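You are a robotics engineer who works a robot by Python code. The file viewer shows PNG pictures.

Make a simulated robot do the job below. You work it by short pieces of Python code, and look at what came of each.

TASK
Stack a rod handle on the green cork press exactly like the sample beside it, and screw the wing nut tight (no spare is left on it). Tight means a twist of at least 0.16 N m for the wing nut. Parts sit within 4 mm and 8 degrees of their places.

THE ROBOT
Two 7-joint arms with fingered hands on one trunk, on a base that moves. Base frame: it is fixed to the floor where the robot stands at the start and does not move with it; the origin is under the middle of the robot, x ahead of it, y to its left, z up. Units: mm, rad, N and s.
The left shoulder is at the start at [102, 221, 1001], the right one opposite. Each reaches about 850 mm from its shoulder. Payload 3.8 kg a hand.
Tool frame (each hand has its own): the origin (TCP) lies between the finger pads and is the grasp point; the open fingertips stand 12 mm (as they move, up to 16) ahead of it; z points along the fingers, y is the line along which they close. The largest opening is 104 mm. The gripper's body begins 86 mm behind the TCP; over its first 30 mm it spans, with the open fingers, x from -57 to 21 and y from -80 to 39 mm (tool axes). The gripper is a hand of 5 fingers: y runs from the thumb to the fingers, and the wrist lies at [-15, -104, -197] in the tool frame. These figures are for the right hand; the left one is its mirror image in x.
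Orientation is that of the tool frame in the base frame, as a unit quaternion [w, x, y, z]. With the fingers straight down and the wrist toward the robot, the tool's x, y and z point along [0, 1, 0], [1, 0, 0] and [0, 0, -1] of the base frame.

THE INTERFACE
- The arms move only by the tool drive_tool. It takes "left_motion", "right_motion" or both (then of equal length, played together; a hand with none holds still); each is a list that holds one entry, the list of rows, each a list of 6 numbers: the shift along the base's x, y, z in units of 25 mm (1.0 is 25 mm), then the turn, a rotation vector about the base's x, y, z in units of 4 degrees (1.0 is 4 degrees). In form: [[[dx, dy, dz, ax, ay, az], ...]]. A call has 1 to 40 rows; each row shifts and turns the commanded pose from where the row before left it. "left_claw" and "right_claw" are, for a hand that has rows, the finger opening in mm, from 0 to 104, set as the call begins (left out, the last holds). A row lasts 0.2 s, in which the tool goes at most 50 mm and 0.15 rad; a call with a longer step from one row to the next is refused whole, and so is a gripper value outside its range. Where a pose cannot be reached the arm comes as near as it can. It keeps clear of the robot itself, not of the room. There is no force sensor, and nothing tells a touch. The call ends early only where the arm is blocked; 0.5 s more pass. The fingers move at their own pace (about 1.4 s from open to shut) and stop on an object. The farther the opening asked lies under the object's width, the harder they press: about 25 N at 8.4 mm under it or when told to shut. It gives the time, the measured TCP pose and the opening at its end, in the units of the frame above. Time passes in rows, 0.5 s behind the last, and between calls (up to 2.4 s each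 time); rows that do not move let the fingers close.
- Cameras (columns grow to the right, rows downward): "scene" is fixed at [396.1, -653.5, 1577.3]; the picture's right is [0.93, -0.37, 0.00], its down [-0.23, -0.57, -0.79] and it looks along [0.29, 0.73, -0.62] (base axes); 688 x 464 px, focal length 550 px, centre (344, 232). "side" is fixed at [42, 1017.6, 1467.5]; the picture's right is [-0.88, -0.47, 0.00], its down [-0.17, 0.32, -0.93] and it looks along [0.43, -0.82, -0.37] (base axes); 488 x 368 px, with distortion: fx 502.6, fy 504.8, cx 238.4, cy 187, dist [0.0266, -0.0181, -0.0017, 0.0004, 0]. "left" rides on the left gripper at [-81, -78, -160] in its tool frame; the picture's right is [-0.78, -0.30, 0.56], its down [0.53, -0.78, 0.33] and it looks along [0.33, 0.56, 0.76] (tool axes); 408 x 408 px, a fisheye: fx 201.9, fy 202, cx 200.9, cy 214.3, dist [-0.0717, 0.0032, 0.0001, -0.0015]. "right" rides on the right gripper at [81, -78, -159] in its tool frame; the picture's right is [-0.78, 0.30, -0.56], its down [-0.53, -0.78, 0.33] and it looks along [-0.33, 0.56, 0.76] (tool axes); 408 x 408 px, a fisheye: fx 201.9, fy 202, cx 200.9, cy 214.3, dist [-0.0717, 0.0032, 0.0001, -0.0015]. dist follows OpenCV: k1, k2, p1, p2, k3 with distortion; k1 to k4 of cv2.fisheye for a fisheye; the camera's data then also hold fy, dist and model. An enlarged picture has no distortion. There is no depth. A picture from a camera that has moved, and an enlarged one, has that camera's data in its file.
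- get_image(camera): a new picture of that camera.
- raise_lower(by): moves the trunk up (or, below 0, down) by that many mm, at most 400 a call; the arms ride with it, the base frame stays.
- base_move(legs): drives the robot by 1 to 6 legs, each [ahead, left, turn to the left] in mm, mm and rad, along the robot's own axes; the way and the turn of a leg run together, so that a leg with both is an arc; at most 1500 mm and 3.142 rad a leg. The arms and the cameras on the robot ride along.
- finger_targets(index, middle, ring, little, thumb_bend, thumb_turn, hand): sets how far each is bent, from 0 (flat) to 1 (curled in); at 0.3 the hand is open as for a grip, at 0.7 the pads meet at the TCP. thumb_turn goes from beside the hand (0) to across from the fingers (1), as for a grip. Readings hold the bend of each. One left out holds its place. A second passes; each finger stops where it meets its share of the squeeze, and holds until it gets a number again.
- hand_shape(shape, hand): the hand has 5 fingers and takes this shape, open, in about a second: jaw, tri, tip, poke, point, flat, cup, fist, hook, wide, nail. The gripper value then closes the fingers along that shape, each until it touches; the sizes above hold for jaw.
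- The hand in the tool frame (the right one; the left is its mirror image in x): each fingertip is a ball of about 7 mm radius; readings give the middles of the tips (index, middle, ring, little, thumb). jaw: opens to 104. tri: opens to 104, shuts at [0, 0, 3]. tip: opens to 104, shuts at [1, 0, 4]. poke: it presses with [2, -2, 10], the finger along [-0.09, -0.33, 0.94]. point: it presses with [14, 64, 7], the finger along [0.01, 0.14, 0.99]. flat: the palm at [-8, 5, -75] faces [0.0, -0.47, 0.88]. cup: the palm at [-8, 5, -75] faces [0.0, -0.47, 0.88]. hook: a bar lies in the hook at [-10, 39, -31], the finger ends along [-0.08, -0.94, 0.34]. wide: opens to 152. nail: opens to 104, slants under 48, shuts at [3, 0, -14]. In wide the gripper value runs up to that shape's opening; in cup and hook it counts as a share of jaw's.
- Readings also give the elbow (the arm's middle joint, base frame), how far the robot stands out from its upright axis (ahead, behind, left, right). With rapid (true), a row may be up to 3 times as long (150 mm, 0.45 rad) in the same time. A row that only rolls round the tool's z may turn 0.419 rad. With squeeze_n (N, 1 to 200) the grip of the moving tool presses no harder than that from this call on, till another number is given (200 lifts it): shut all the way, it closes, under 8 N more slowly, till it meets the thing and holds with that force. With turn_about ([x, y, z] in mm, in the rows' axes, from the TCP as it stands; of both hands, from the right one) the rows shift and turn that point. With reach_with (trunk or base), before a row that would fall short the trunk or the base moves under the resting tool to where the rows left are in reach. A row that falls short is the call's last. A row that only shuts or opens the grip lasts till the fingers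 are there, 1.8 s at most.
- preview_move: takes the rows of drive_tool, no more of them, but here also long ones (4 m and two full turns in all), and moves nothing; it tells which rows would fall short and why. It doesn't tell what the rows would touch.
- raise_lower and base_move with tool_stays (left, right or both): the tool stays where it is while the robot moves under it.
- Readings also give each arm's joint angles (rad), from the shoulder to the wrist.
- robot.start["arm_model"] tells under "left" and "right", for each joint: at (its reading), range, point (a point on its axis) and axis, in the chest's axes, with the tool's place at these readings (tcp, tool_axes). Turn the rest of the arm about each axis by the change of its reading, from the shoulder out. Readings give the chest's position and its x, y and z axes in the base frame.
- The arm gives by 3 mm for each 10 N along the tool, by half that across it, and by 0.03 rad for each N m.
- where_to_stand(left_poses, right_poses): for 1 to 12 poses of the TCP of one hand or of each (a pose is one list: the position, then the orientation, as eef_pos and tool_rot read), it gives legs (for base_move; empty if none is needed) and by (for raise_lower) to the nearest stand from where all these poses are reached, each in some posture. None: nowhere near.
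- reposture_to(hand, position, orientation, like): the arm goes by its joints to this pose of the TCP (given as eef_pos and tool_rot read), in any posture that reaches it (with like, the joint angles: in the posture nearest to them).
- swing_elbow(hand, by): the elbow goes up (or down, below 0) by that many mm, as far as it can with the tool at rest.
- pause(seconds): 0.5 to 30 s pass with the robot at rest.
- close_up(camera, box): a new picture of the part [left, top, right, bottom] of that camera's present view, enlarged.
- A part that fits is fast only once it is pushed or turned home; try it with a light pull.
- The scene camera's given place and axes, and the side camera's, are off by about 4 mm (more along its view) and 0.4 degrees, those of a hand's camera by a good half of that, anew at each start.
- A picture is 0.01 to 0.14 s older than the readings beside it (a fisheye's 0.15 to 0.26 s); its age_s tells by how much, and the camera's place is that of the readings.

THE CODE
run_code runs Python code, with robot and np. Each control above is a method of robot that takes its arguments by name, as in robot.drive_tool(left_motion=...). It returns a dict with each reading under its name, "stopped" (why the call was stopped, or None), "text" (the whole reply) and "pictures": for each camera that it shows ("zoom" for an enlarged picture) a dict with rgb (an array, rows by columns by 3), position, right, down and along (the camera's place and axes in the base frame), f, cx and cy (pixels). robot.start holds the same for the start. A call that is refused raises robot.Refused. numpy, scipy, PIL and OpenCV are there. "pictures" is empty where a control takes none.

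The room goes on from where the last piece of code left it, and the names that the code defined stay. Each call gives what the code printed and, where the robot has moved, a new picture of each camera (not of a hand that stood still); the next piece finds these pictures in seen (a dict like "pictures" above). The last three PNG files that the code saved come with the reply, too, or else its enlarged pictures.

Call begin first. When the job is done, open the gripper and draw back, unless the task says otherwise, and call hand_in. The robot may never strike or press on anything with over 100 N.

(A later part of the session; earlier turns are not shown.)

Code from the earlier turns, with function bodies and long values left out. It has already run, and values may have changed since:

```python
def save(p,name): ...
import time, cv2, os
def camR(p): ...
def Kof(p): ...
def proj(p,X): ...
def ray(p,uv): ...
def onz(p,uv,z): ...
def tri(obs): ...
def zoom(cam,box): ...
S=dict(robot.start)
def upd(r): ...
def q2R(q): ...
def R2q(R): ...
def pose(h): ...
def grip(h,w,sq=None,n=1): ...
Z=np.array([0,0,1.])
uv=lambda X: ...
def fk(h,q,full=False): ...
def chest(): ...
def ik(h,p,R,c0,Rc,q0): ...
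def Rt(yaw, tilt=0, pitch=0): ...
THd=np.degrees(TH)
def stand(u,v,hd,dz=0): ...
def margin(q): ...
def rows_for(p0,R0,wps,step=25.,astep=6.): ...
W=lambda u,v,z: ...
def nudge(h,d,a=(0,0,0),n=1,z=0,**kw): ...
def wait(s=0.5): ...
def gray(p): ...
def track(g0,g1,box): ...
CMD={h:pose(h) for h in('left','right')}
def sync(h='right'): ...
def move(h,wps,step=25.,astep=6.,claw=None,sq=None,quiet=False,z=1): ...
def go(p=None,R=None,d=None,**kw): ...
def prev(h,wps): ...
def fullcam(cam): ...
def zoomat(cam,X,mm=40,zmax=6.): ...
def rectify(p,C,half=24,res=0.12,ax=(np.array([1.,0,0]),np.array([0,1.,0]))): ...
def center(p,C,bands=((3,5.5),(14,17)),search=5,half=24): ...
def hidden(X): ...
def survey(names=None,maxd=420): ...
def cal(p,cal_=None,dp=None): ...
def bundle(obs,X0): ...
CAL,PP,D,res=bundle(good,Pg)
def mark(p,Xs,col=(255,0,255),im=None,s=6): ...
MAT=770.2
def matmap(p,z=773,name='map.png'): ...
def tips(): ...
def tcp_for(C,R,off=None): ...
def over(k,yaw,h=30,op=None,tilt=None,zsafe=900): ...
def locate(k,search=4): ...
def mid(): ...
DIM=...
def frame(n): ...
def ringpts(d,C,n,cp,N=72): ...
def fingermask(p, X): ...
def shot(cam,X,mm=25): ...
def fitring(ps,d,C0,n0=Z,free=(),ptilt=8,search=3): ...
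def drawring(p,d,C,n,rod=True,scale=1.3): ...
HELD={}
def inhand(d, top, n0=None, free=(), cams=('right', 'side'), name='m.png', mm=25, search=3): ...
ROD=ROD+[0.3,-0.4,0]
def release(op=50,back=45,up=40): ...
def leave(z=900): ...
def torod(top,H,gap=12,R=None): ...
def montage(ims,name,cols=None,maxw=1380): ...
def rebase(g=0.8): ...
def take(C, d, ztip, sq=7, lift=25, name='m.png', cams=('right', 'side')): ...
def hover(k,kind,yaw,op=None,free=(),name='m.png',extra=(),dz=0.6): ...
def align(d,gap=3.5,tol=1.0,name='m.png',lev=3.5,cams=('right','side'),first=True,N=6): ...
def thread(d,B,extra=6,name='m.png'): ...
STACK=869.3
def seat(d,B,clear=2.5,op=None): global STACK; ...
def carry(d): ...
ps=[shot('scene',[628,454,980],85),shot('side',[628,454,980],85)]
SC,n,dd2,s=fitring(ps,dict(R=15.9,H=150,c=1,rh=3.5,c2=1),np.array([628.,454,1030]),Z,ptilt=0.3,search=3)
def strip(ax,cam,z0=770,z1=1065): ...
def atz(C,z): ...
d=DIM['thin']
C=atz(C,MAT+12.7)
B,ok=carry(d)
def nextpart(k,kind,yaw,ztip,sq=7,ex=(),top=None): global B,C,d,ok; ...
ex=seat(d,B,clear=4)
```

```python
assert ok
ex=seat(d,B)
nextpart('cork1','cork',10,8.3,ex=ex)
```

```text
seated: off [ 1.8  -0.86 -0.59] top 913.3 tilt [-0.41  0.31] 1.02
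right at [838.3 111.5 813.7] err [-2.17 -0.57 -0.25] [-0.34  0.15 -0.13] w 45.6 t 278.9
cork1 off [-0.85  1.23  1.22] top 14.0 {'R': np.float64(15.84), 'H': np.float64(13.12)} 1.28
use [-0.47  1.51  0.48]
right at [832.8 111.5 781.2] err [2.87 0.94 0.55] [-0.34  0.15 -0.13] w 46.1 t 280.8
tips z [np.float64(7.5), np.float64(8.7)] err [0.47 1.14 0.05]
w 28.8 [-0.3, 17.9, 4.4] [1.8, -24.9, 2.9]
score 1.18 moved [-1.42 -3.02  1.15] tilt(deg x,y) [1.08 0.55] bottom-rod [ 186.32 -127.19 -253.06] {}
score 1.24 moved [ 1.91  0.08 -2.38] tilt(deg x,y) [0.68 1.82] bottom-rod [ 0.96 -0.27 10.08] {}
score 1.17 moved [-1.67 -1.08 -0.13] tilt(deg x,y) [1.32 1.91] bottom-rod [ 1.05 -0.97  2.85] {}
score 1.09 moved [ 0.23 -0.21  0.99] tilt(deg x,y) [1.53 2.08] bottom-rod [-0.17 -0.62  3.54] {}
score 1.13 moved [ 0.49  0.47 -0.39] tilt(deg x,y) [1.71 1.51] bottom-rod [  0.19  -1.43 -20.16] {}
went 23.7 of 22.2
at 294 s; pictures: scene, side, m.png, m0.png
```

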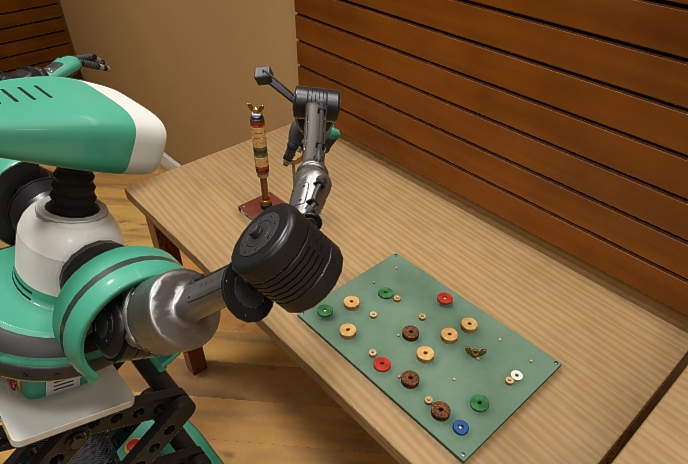

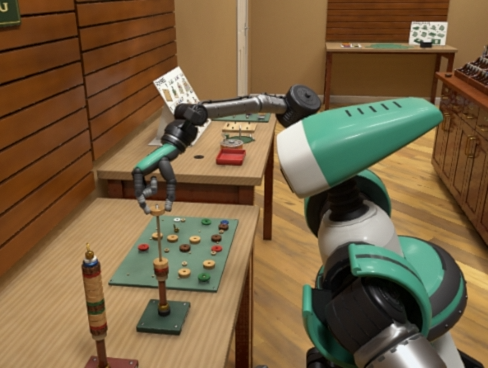

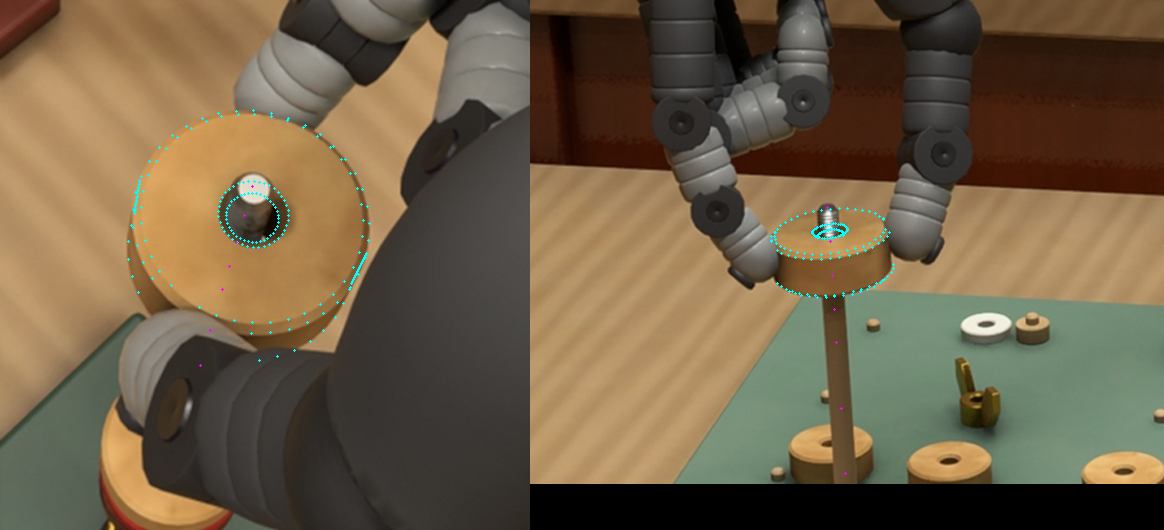

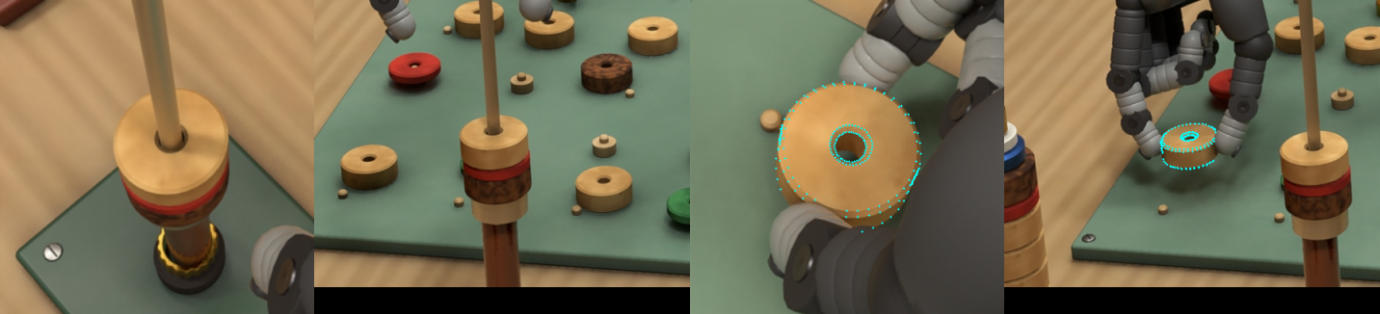

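```python
assert ok
ex=seat(d,B)
nextpart('green1','thin',35,9.3,sq=6,ex=ex,top=12.7)
```

```text
seated: off [ 1.12 -1.07 -0.53] top 926.0 tilt [-0.15  0.03] 1.02
right at [691.2 116.  967.5] err [0.97 1.91 2.53] [-0.17  0.08 -0.14] w 49.8 t 302.1
right at [644.4  66.4 810.5] err [0.39 0.35 2.95] [ 0.12 -0.03 -0.24] w 44.2 t 304.1
green1 off [ 0.57 -0.74  1.12] top 13.3 {'R': np.float64(15.86), 'H': np.float64(6.32)} 1.16
use [ 0.7  -0.55  1.09]
tips z [np.float64(9.0), np.float64(10.3)] err [-0.02  0.3  -0.45]
w 27.0 [-0.3, 18.6, 3.8] [-0.1, -24.0, 2.8]
score 1.13 moved [-1.49  0.4   1.16] tilt(deg x,y) [0.91 0.07] bottom-rod [  -4.37 -173.26 -244.2 ] {}
score 1.13 moved [-1.63 -0.64  0.23] tilt(deg x,y) [2.07 0.5 ] bottom-rod [-0.78 -2.23 13.74] {}
score 1.03 moved [-1.77 -1.01 -0.21] tilt(deg x,y) [4.7  0.71] bottom-rod [-2.05 -1.36  3.05] {}
score 1.19 moved [ 3.52 -0.5  -0.7 ] tilt(deg x,y) [-3.13 -0.2 ] bottom-rod [ 1.99 -1.46  3.2 ] {}
score 1.18 moved [-1.12  0.83  0.92] tilt(deg x,y) [-2.48  0.22] bottom-rod [-0.19 -0.28  3.02] {}
score 1.28 moved [0.36 1.7  0.14] tilt(deg x,y) [-3.94 -0.77] bottom-rod [  0.02   0.93 -12.03] {}
went 15.0 of 15.4
at 319 s; pictures: scene, right, side, m.png, m0.png
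```

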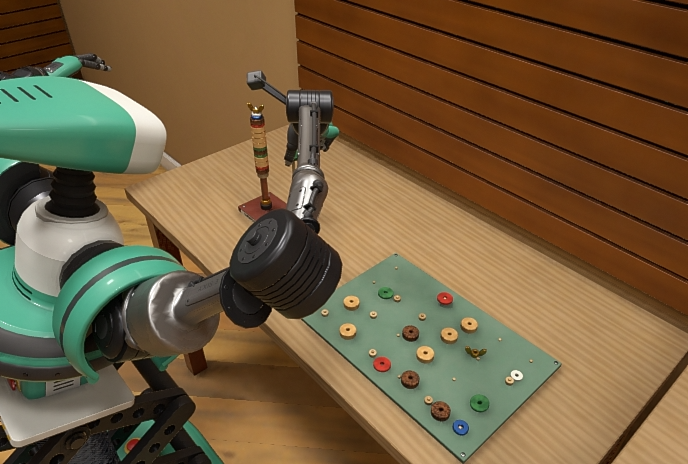

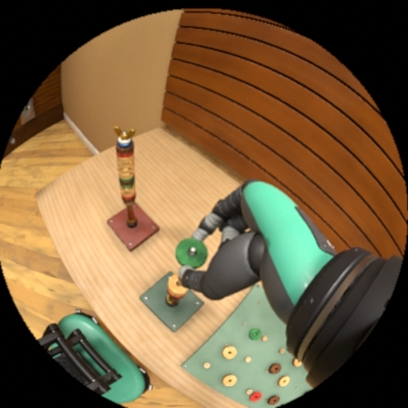

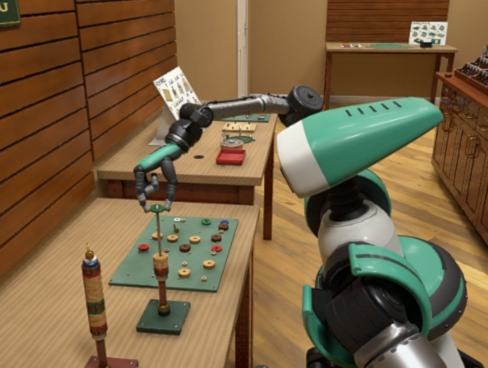

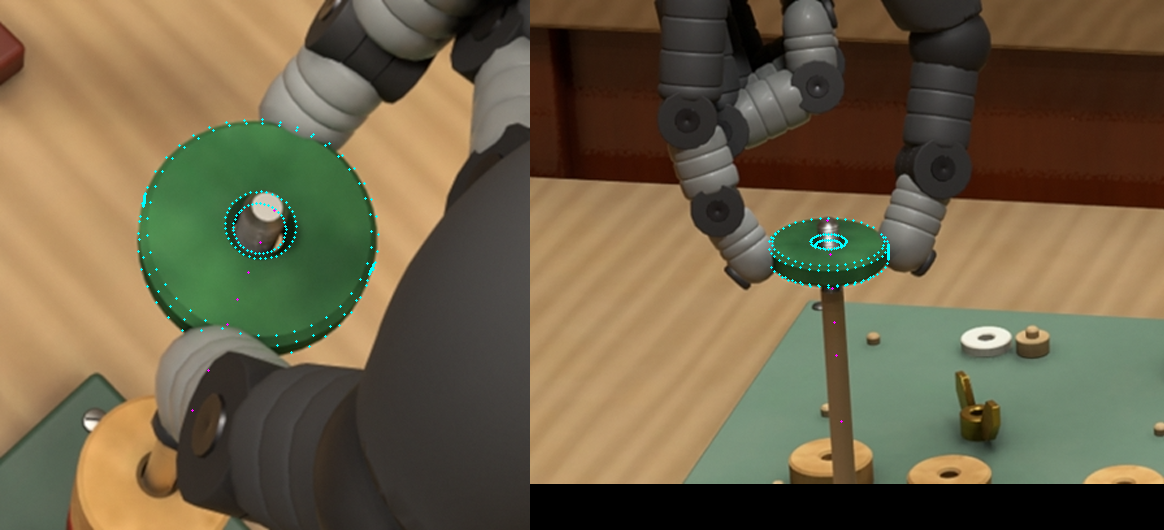

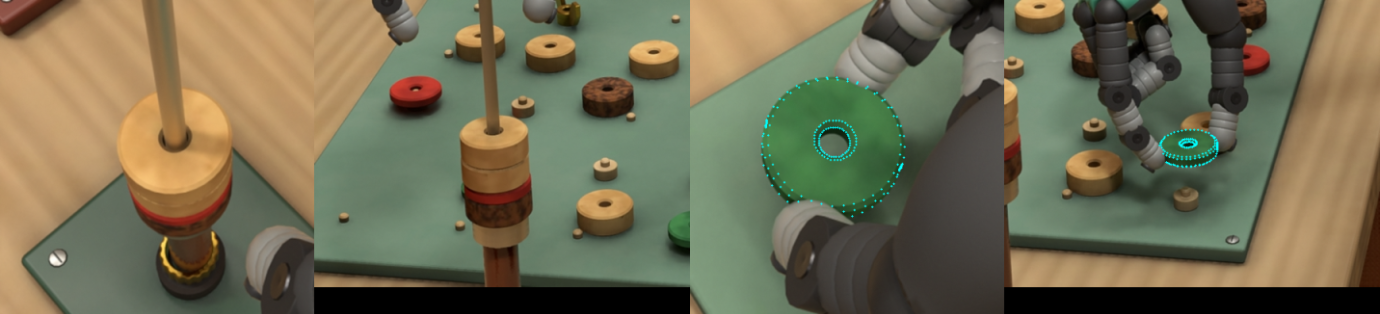

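```python
assert ok
def carry(d):
    assert S['right_width']>2*d['R']-10,'not held'
    torod(HELD['top'],d['H']);B=align(d,lev=5.5);return thread(d,B)
ex=seat(d,B,clear=4)
nextpart('burl2','cork',0,8.5,ex=ex)
```

```text
seated: off [ 0.1  -0.31  0.1 ] top 933.0 tilt [ 0.28 -0.29] 1.12
right at [ 726.2 -143.5  815.3] err [ 2.2   1.83 -1.85] [-0.22  0.27 -0.11] w 45.7 t 330.3
burl2 off [ 0.13 -0.37  0.55] top 13.0 {'R': np.float64(15.91), 'H': np.float64(12.68)} 1.24
use [ 0.22 -0.33  0.88]
tips z [np.float64(8.8), np.float64(8.7)] err [-1.58 -0.1  -0.15]
w 29.5 [-0.3, 19.8, 3.8] [1.7, -21.7, 2.9]
score 1.26 moved [ 1.38 -0.7   0.53] tilt(deg x,y) [-0.24 -0.05] bottom-rod [  81.93 -377.57 -253.98] {}
score 1.26 moved [-0.21  1.64 -0.02] tilt(deg x,y) [ 0.06 -0.09] bottom-rod [ 0.56  2.97 11.51] {}
score 1.27 moved [ 0.42 -1.5  -1.18] tilt(deg x,y) [-0.12 -0.33] bottom-rod [ 1.52 -0.48  2.13] {}
right at [ 649.   237.8 1062.5] err [-2.45 -1.48  1.83] [-0.2   0.21 -0.  ] w 28.7 t 343.6
score 1.28 moved [-1.26  1.33  1.  ] tilt(deg x,y) [ 0.04 -0.07] bottom-rod [0.12 1.   3.33] {}
score 1.23 moved [ 1.13  0.12 -1.13] tilt(deg x,y) [0.25 0.28] bottom-rod [ 0.4  -1.06  3.3 ] {}
score 1.21 moved [-0.02 -0.1   0.19] tilt(deg x,y) [0.36 0.36] bottom-rod [ 0.36 -1.18  3.39] {}
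score 1.29 moved [-0.09  0.48  0.73] tilt(deg x,y) [ 0.38 -0.01] bottom-rod [-0.34  0.69  3.52] {}
score 1.12 moved [-0.   -1.3  -0.29] tilt(deg x,y) [3.09 1.14] bottom-rod [ -1.84   0.64 -17.64] {}
went 21.2 of 22.2
at 349 s; pictures: scene, right, side, m.png, m0.png
```

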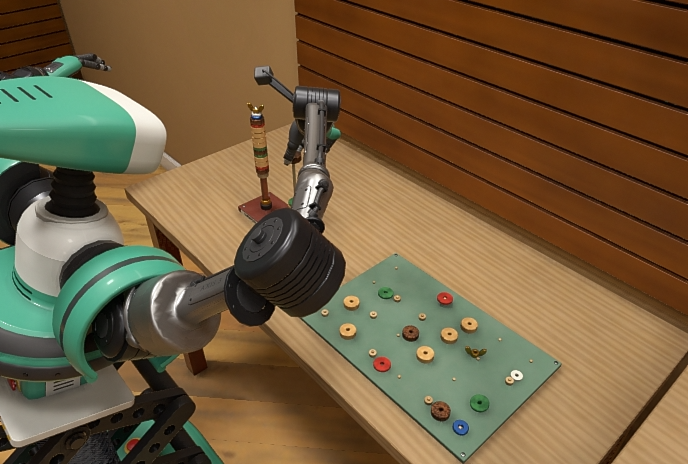

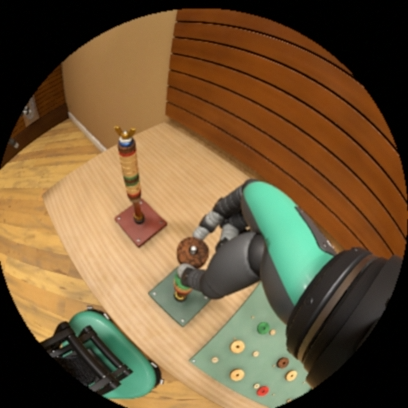

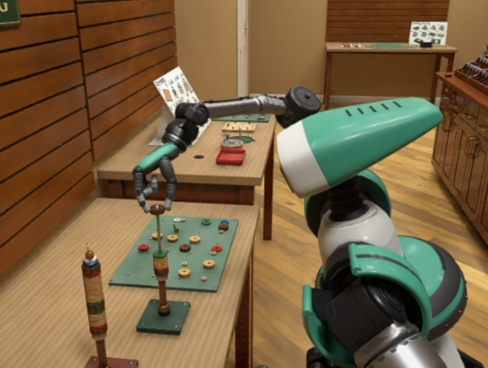

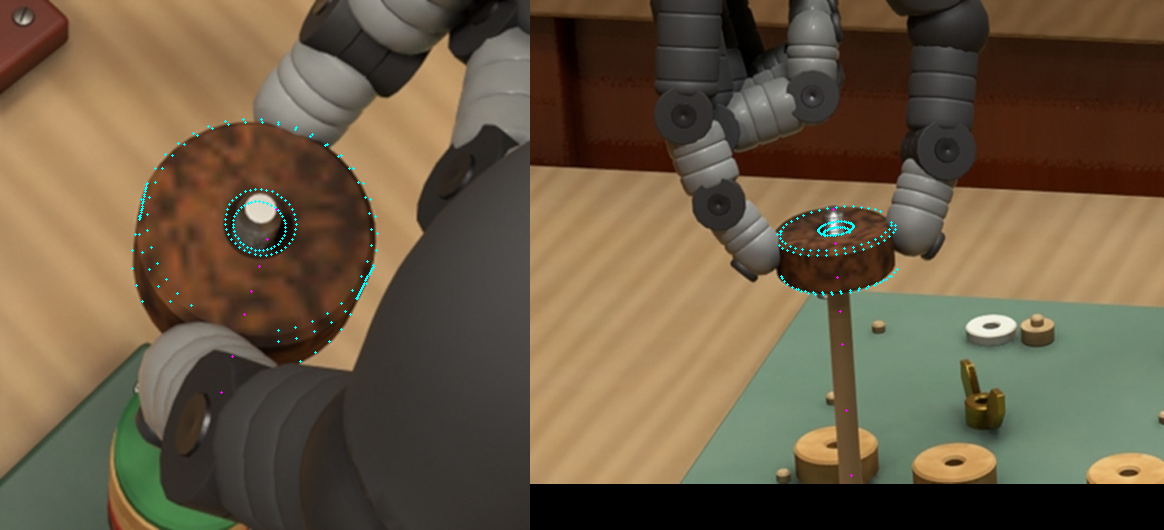

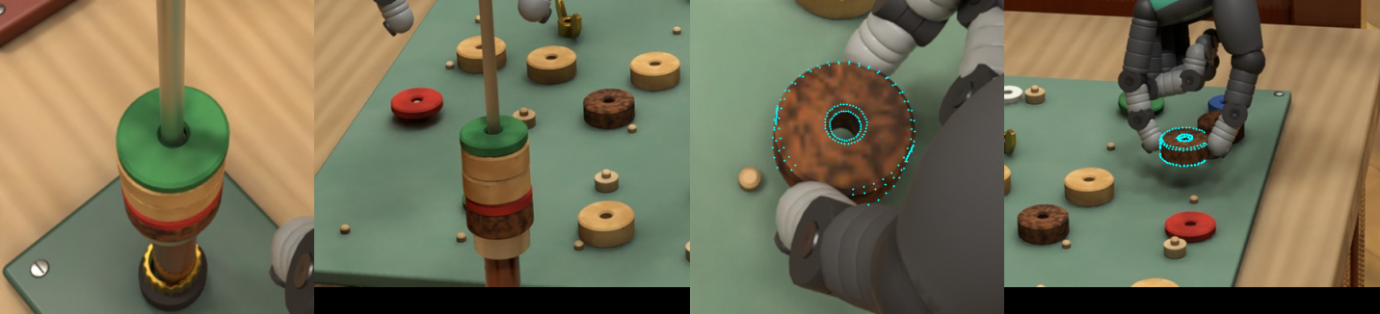

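```python
ex=seat(d,B)
leave(STACK+30);d=DIM['thin']
over('green2',15)
X=np.r_[PP['green2'][:2],MAT+6.35];ps=[shot('right',X,25)]
C,n,dd,s=fitring(ps,d,X,Z,ptilt=1,search=1.5);print(C-X,s);C=atz(C,MAT+6.35);print(C-X)
rebase();R=CMD['right'][1];p=tcp_for(np.r_[C[:2],MAT+6.3],R)
move('right',[(p+Z*8,None,10),(p,None,3)],z=2)
print('tips z',[round(t[2]-MAT,1) for t in tips()],S['right_fingertips'])
montage(ex+[shot('right',X,25),shot('side',X,25)],'m.png',2)
```

```text
right at [680.9 205.9 986.4] err [-2.82 -0.53  1.15] [-0.2   0.21 -0.  ] w 49.9 t 354.7
seated: off [ 1.4  -0.7  -0.66] top 944.9 tilt [-0.15 -0.26] 1.09
right at [781.4  72.7 812.6] err [-0.38 -0.1   0.85] [-0.47 -0.08 -0.22] w 45.4 t 358.2
[ 0.5   1.35 -0.16] 0.5451977466650663
[0.46 1.31 0.  ]
right at [782.8  74.3 782.8] err [-1.33 -0.39 -3.05] [-0.42 -0.23 -0.25] w 46.1 t 359.9
tips z [np.float64(9.5), np.float64(10.2)] [[0.5, 30.0, 3.8], [-8.7, -4.1, -46.8], [-24.9, -6.7, -55.7], [-35.7, -9.0, -61.4], [0.9, -32.4, 3.1]]
at 360 s; pictures: scene, right, side, m.png
```

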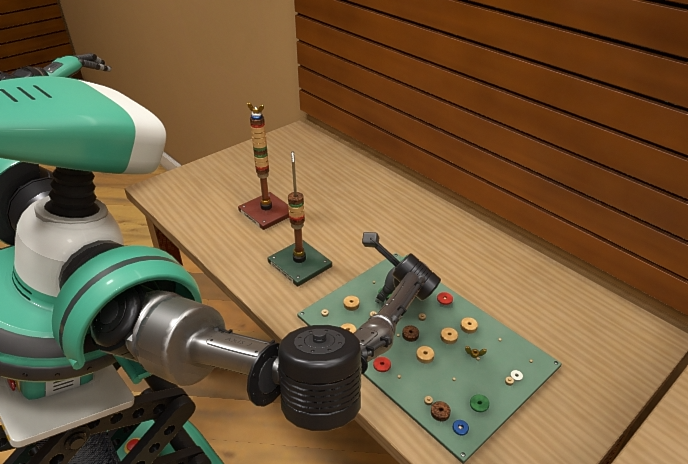

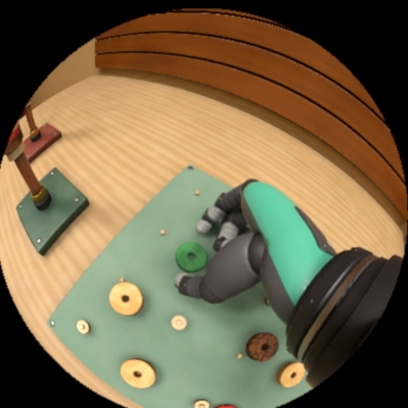

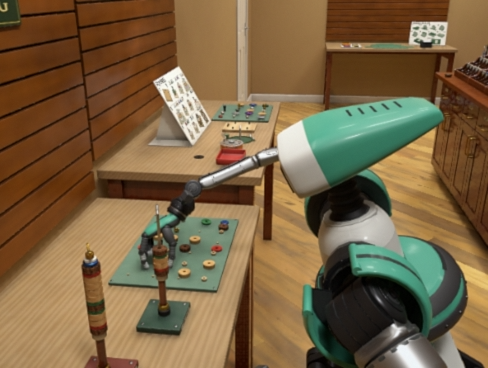

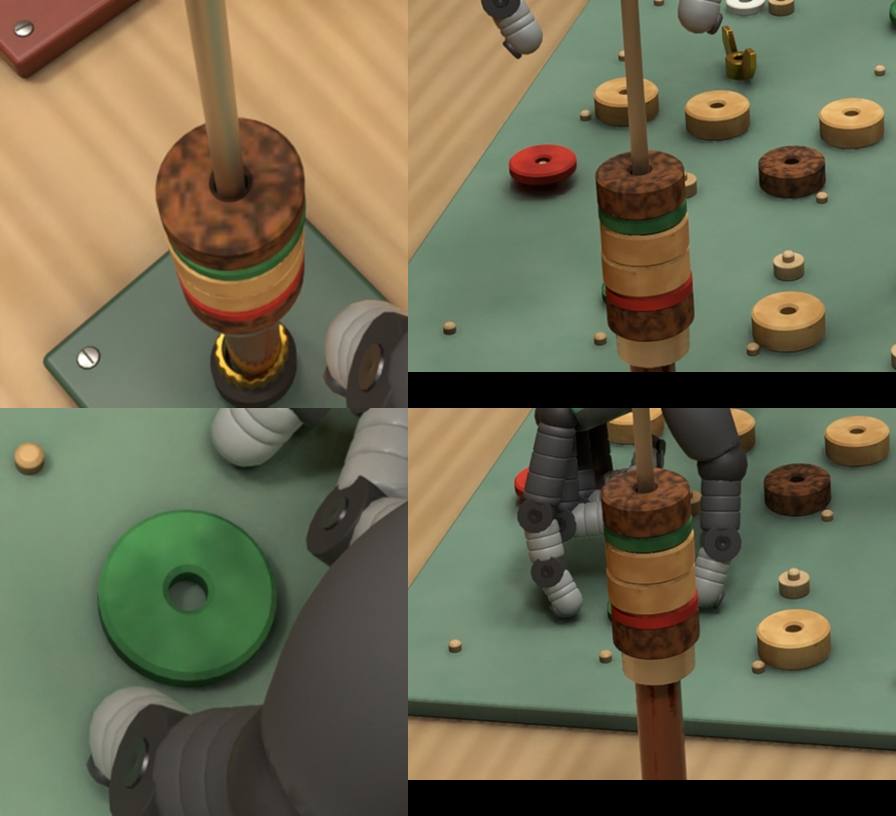

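```python
pz=[shot('side',X,25)];tz=[tips()]
for i in range(2):
    go(d=[0,0,-1.5],z=2,quiet=True);pz.append(shot('side',X,25));tz.append(tips())
    print('tip',track(gray(pz[0]),gray(pz[-1]),(135,165,180,205))*0.42,'knuckle',track(gray(pz[0]),gray(pz[-1]),(115,30,165,120))*0.42,[round(t[2]-MAT,1) for t in tips()])
montage([cv2.resize(np.asarray(p['rgb']).astype(np.uint8)[120:240,100:340],None,fx=1.9,fy=1.9,interpolation=cv2.INTER_CUBIC) for p in pz],'m.png')
```

```text
right at [783.   74.5 782.8] err [-1.53 -0.59 -4.55] [-0.37 -0.13 -0.24] w 46.1 t 360.8
tip [-0.24  0.02] knuckle [-0.33  0.03] [np.float64(9.5), np.float64(10.2)]
right at [782.7  74.2 783. ] err [-1.23 -0.29 -6.25] [-0.32 -0.28 -0.28] w 45.7 t 361.5
tip [-0.27 -0.08] knuckle [-0.05 -0.08] [np.float64(9.6), np.float64(10.1)]
at 362 s; pictures: scene, side, m.png
```

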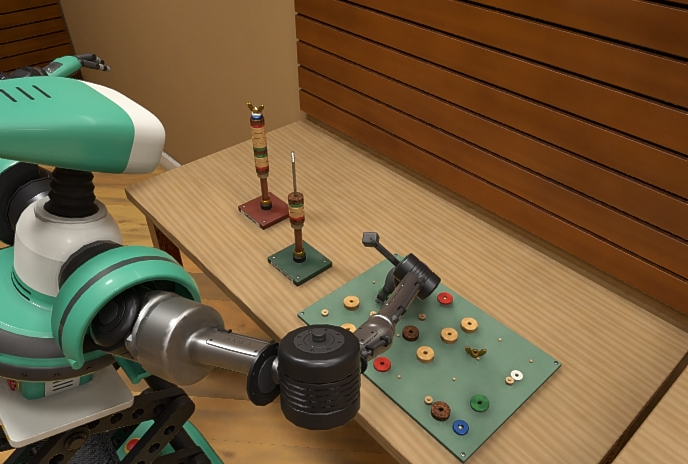

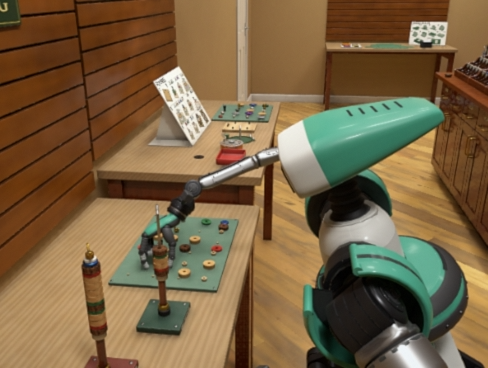

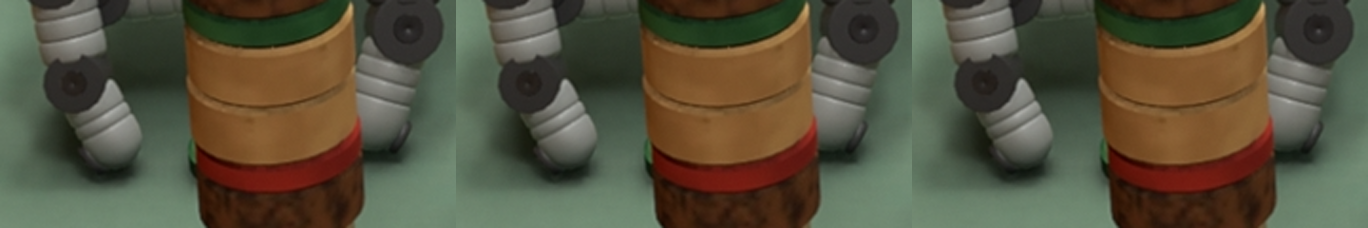

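```python
go(d=[0,0,5.6],step=3,z=2)
print([round(t[2]-MAT,1) for t in tips()]);t0_,R0_=pose('right');top=R0_.T@(C-t0_)
r=grip('right',0,sq=6,n=2);print(r['right_width'],r['right_fingertips'])
pa=shot('right',C,25)
move('right',[(CMD['right'][0]+Z*6,None,3),(CMD['right'][0]+Z*15,None,5)],z=3)
inhand(d,top,cams=('right',),name=None)
montage([pa,drawring(HELD['ps'][0],d,HELD['C'],HELD['N'],False,1),shot('side',C+Z*15,25)],'m.png')
```

```text
right at [782.6  73.4 782.2] err [-1.13  0.51  0.15] [-0.42 -0.23 -0.25] w 45.3 t 362.6
[np.float64(8.9), np.float64(9.3)]
27.4 [[-0.3, 17.6, 4.2], [-9.7, -4.5, -48.7], [-24.9, -6.7, -55.7], [-35.9, -8.1, -62.4], [1.4, -24.2, 3.1]]
right at [783.   73.2 796.5] err [-1.53  0.71  0.85] [-0.35 -0.14 -0.14] w 0.0 t 365.8
score 0.47 moved [ -2.95  -0.36 -12.38] tilt(deg x,y) [-9.31 -0.21] bottom-rod [ 131.9  -163.51 -275.4 ] {}
at 366 s; pictures: scene, right, side, m.png
```

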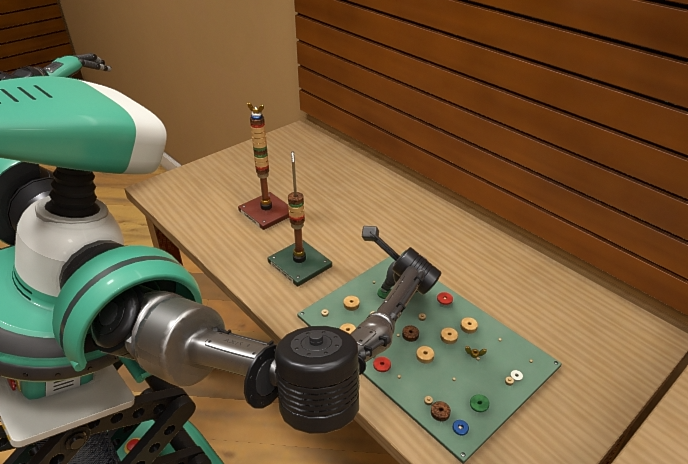

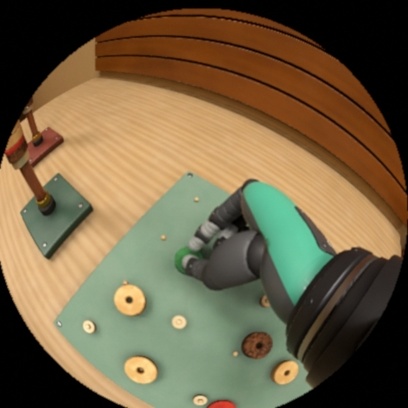

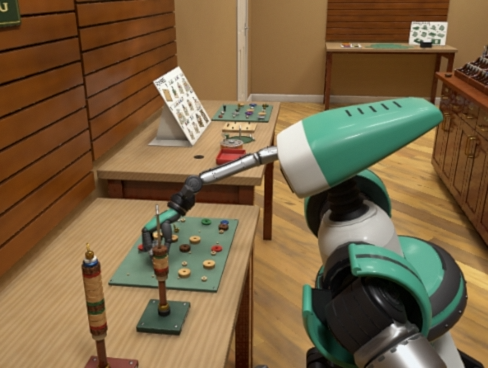

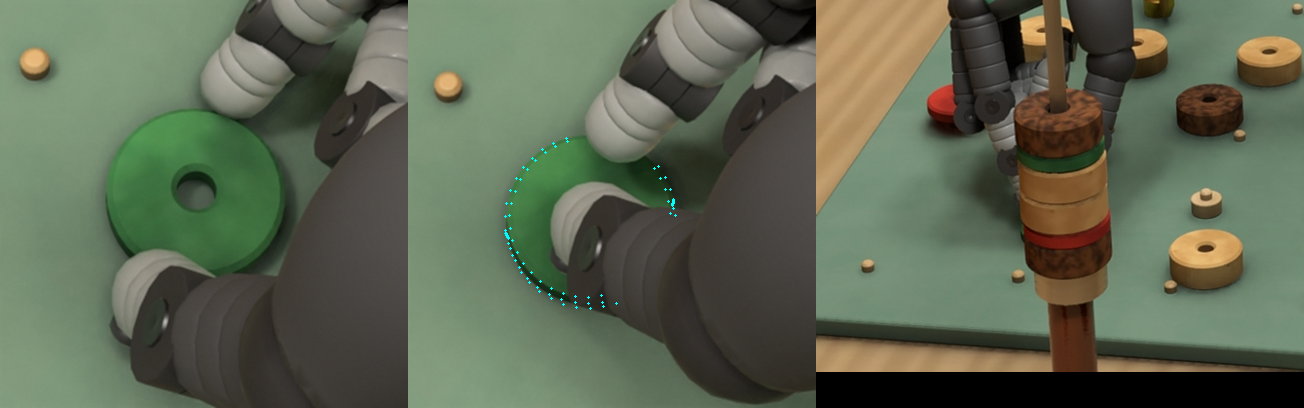

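```python
Rn=Rt(THd+15,0)
go(d=[0,0,40],step=10,quiet=True)
move('right',[(W(760,-130,880),Rn)],claw=60)
upd(robot.hand_shape(shape='nail',hand='right'))
ims=[]
for w in(44,32):
    r=grip('right',w,n=4);print(r['right_width'],r['right_fingertips'])
    t,R=pose('right');p1=shot('side',t+Z*15,25);p2=shot('right',t+Z*10,30)
    ims+=[mark(p1,list(tips())+[t]),mark(p2,list(tips())+[t])]
montage(ims,'m.png',2)
```

```text
right at [758.8 142.9 878. ] err [-1.   -0.66  2.  ] [-0.36 -0.2   0.11] w 59.7 t 369.0
43.7 [[0.9, 28.9, -13.5], [-8.4, -4.4, -47.3], [-25.1, -6.5, -56.3], [-36.6, -8.4, -62.7], [0.9, -30.3, -15.5]]
32.4 [[2.1, 22.9, -13.6], [-8.4, -4.4, -47.3], [-24.9, -7.2, -55.3], [-35.2, -7.6, -61.2], [1.3, -23.2, -15.5]]
at 374 s; pictures: scene, right, side, m.png
```

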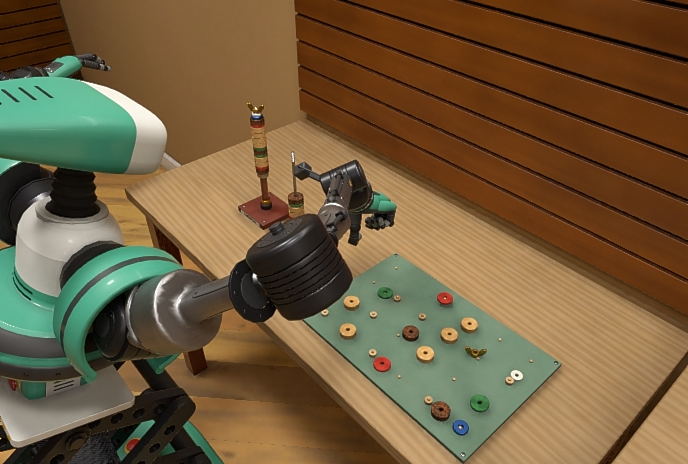

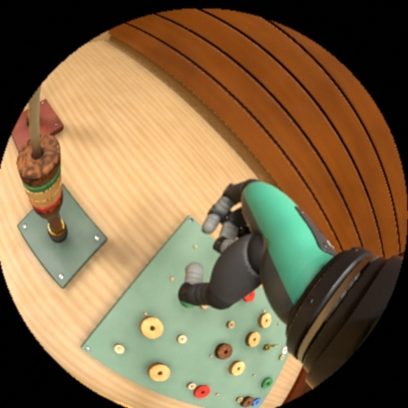

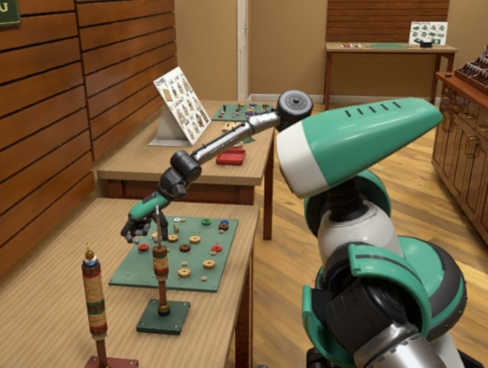

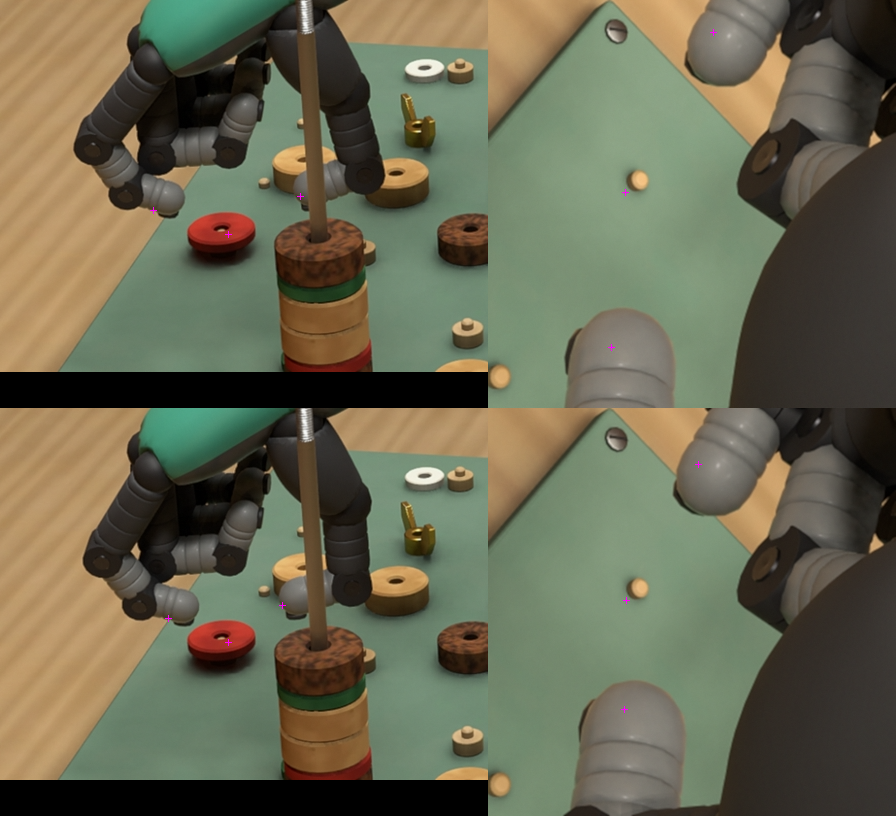

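```python
print(pose('right')[0],S['right_joint angles'],S['right_tool_rot'],S['chest position'],S['robot x, y, heading'])
for k in['cork3','cork4','red3','cork7']:
    c,v,p=locate(k,search=8)
t,R=pose('right');pr=shot('right',ROD*[1,1,0]+Z*930,60)
montage([mark(pr,[ROD*[1,1,0]+Z*z for z in(776,945,960,980,1000,1020)]),mark(shot('scene',t,50),list(tips())+[t])],'m.png')
```

```text
[758.7 143.2 877.9] [-0.25, 2.307, 0.621, 1.991, 1.648, -0.723, 0.766] [-0.003, 0.459, 0.888, 0.002] [212.8, 133.4, 1013.6] [152.1, 112.5, 0.361]
cork3 seen off by [-0.23  0.67  0.  ] [ 3.5  15.85] 6.9
cork4 seen off by [-0.26  0.64  0.  ] [ 3.25 15.85] 5.3
red3 seen off by [-0.16  0.18  0.  ] [ 3.25 15.35] 3.7
cork7 seen off by [-0.24  0.71  0.  ] [ 3.25 16.1 ] 5.4
at 374 s; pictures: m.png
```

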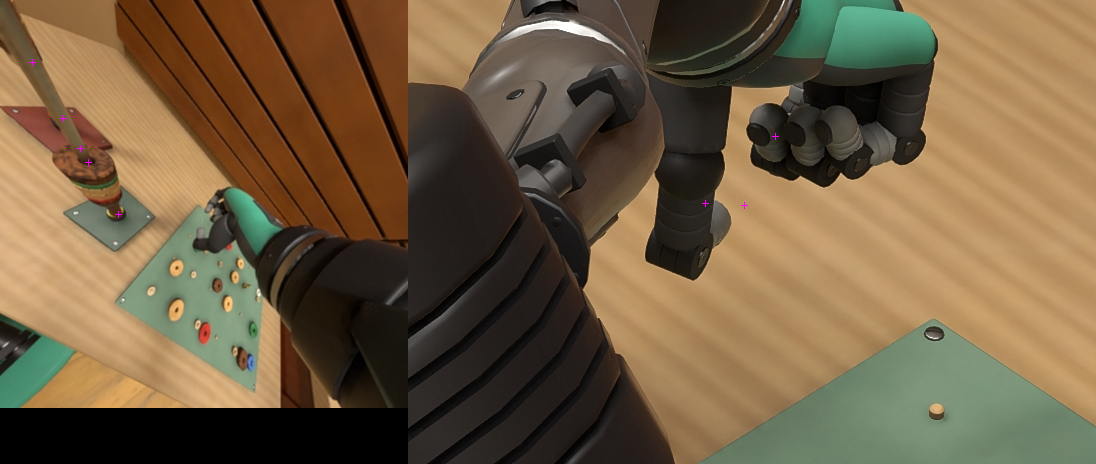

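```python
def mark(p,Xs,col=(255,0,255),s=6,scale=1):
    im=cv2.resize(np.asarray(p['rgb']).astype(np.uint8),None,fx=scale,fy=scale,interpolation=cv2.INTER_CUBIC)
    for u in proj(p,Xs)*scale: cv2.drawMarker(im,(int(round(u[0]-.5)),int(round(u[1]-.5))),col,cv2.MARKER_CROSS,s,1)
    return im
go(W(790,-130,880),quiet=True,z=3)
t,R=pose('right');n1=shot('side',t+Z*15,15);n2=shot('right',t+Z*10,30)
pts=list(tips())+[t+R@np.array([2,y,-6.]) for y in(-20,-16,0,16,20)]
montage([mark(n1,pts,scale=1.6),mark(n2,pts,scale=1.4)],'m.png')
```

```text
right at [787.3 154.6 877.4] err [-1.37 -1.93  2.6 ] [-0.36 -0.2   0.01] w 32.4 t 375.0
at 375 s; pictures: scene, right, side, m.png
```

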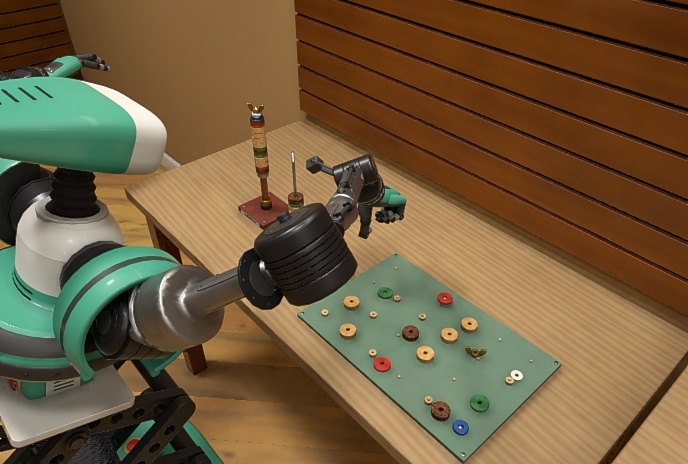

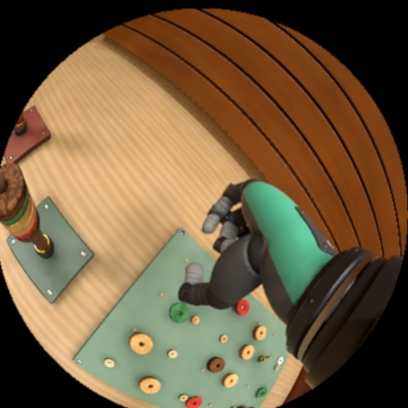

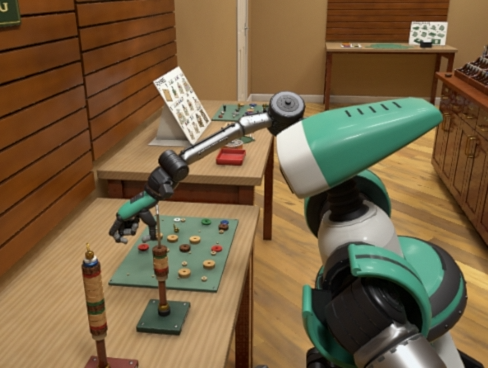

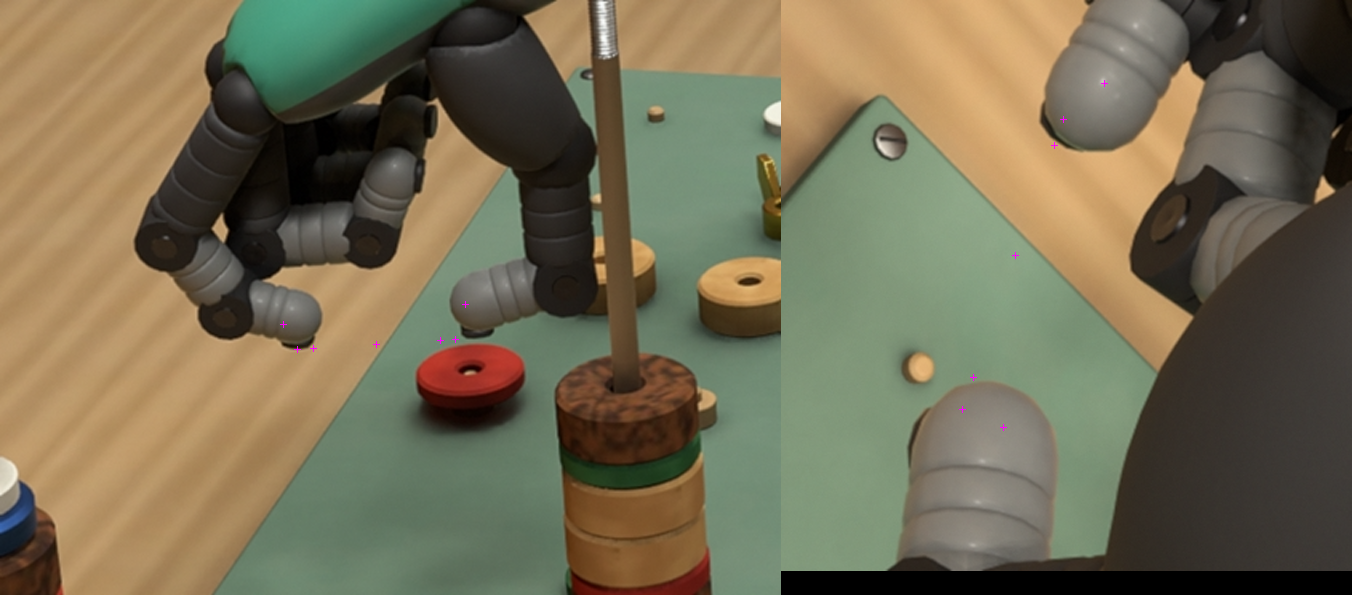

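```python
NOFF=np.array([1.8,-2.5,-6.0])
Rn=Rt(THd+45,0);X=np.r_[PP['green2'][:2],MAT+6.35]
p=tcp_for(np.r_[X[:2],MAT],Rn,NOFF)
print(prev('right',[(p+Z*100,Rn),(p,Rn),(p+Z*100,Rn),(W(700,-130,1080),Rt(THd+25,0)),(ROD+Z*20,None),(ROD-Z*40,None)]))
move('right',[(p+Z*100,Rn),(p+Z*18,Rn,15)],claw=43,z=3)
ps=[shot('right',X,25)]
C,n,dd,s=fitring(ps,d,X,Z,ptilt=1,search=3);print(C-X,s);C=atz(C,MAT+6.35);print(C-X)
montage([drawring(ps[0],d,C,n,False,1),shot('side',X+Z*20,40)],'m.png')
```

```text
every row is in reach
right 
right at [783.5  74.2 781.5] err [-3.27 -0.37  0.7 ] [ 0.22 -0.05 -0.06] w 43.4 t 378.0
[0.22 1.73 0.75] 0.5318366790878163
[0.67 1.91 0.  ]
at 378 s; pictures: scene, right, side, m.png
```

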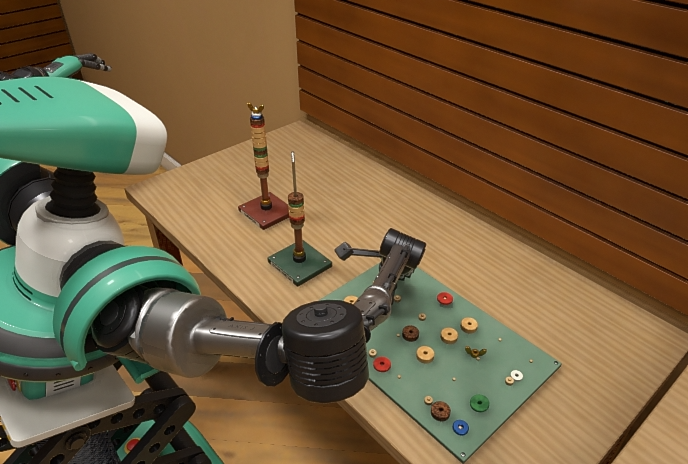

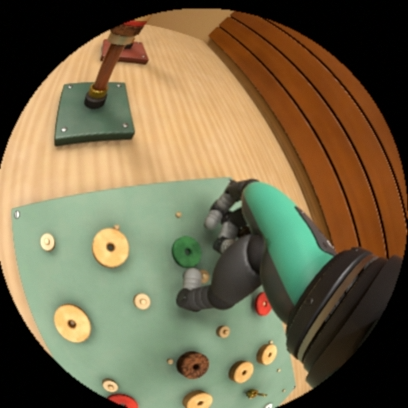

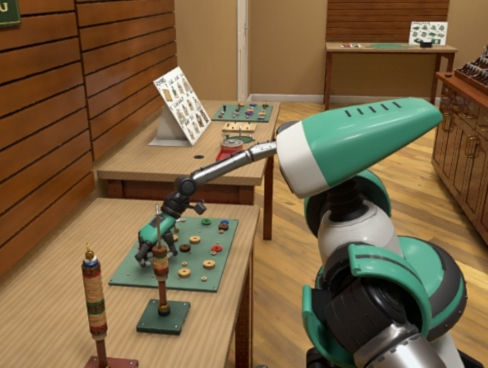

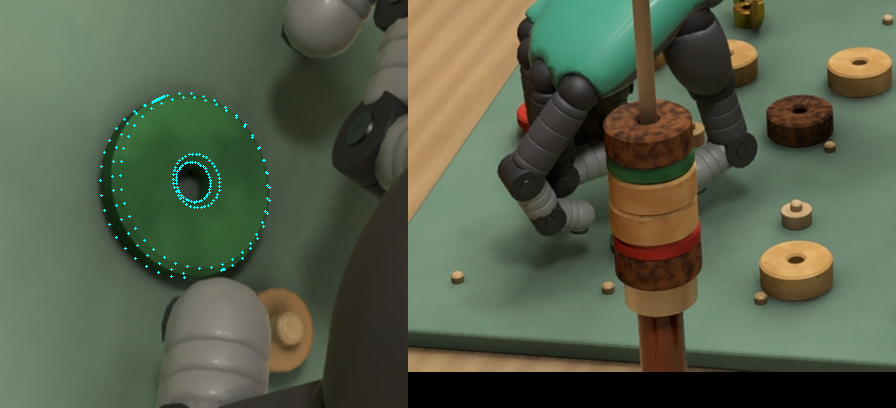

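```python
rebase();p=tcp_for(np.r_[C[:2],MAT],Rn,NOFF)
move('right',[(p+Z*4,None,5),(p-Z*1.0,None,2)],z=2)
print([round(t[2]-MAT,1) for t in tips()])
montage([mark(shot('right',C,30),list(tips())+[C,mid()]),shot('side',C+Z*10,30)],'m.png')
```

```text
right at [781.6  76.  763.5] err [-0.71 -0.26 -0.3 ] [ 0.22 -0.05 -0.06] w 43.4 t 379.7
[np.float64(7.1), np.float64(8.4)]
at 380 s; pictures: scene, right, side, m.png
```

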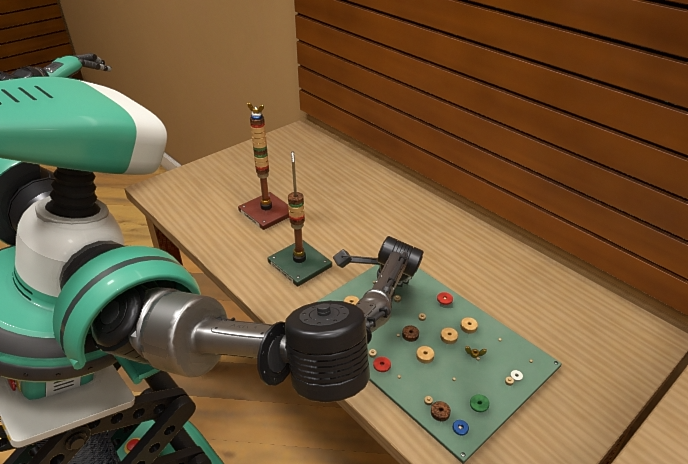

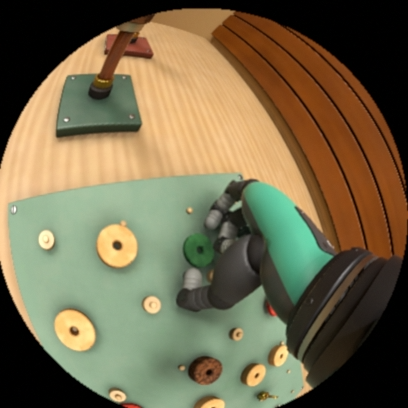

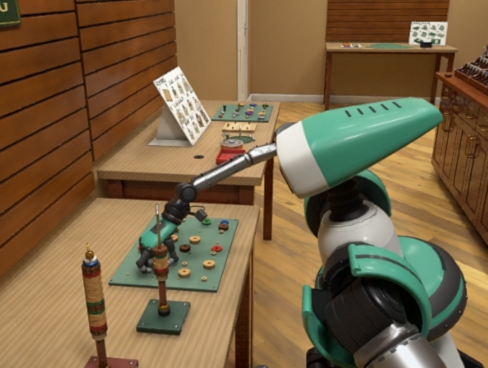

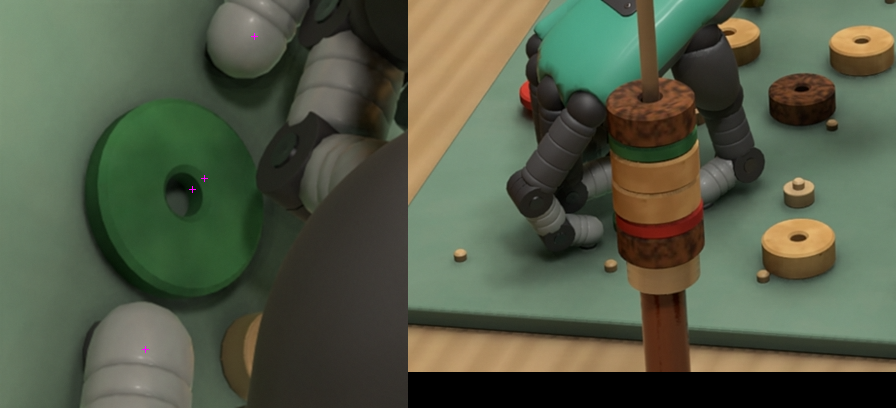

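```python
def touchdown(Xs,box,n=4,st=1.3):
    p0=shot('side',Xs,30);g0=gray(p0);k=np.linalg.norm(Xs-p0['position'])/p0['f']/0.85;last=0
    for i in range(n):
        go(d=[0,0,-st],z=2,quiet=True);p1=shot('side',Xs,30);m=track(g0,gray(p1),box)*k
        print(i,'moved down',m,'read',[round(t[2]-MAT,1) for t in tips()],'err',round(CMD['right'][0][2]-pose('right')[0][2],1))
        if CMD['right'][0][2]-pose('right')[0][2]<-2.2: break
    return p1
p1=touchdown(C+Z*10,(110,190,190,250),n=3)
montage([shot('right',C,30),p1],'m.png')
```

```text
0 moved down [ 0.21 -0.02] read [np.float64(6.8), np.float64(8.6)] err -1.3
1 moved down [0.09 0.03] read [np.float64(7.4), np.float64(8.4)] err -2.6
at 382 s; pictures: scene, side, m.png
```

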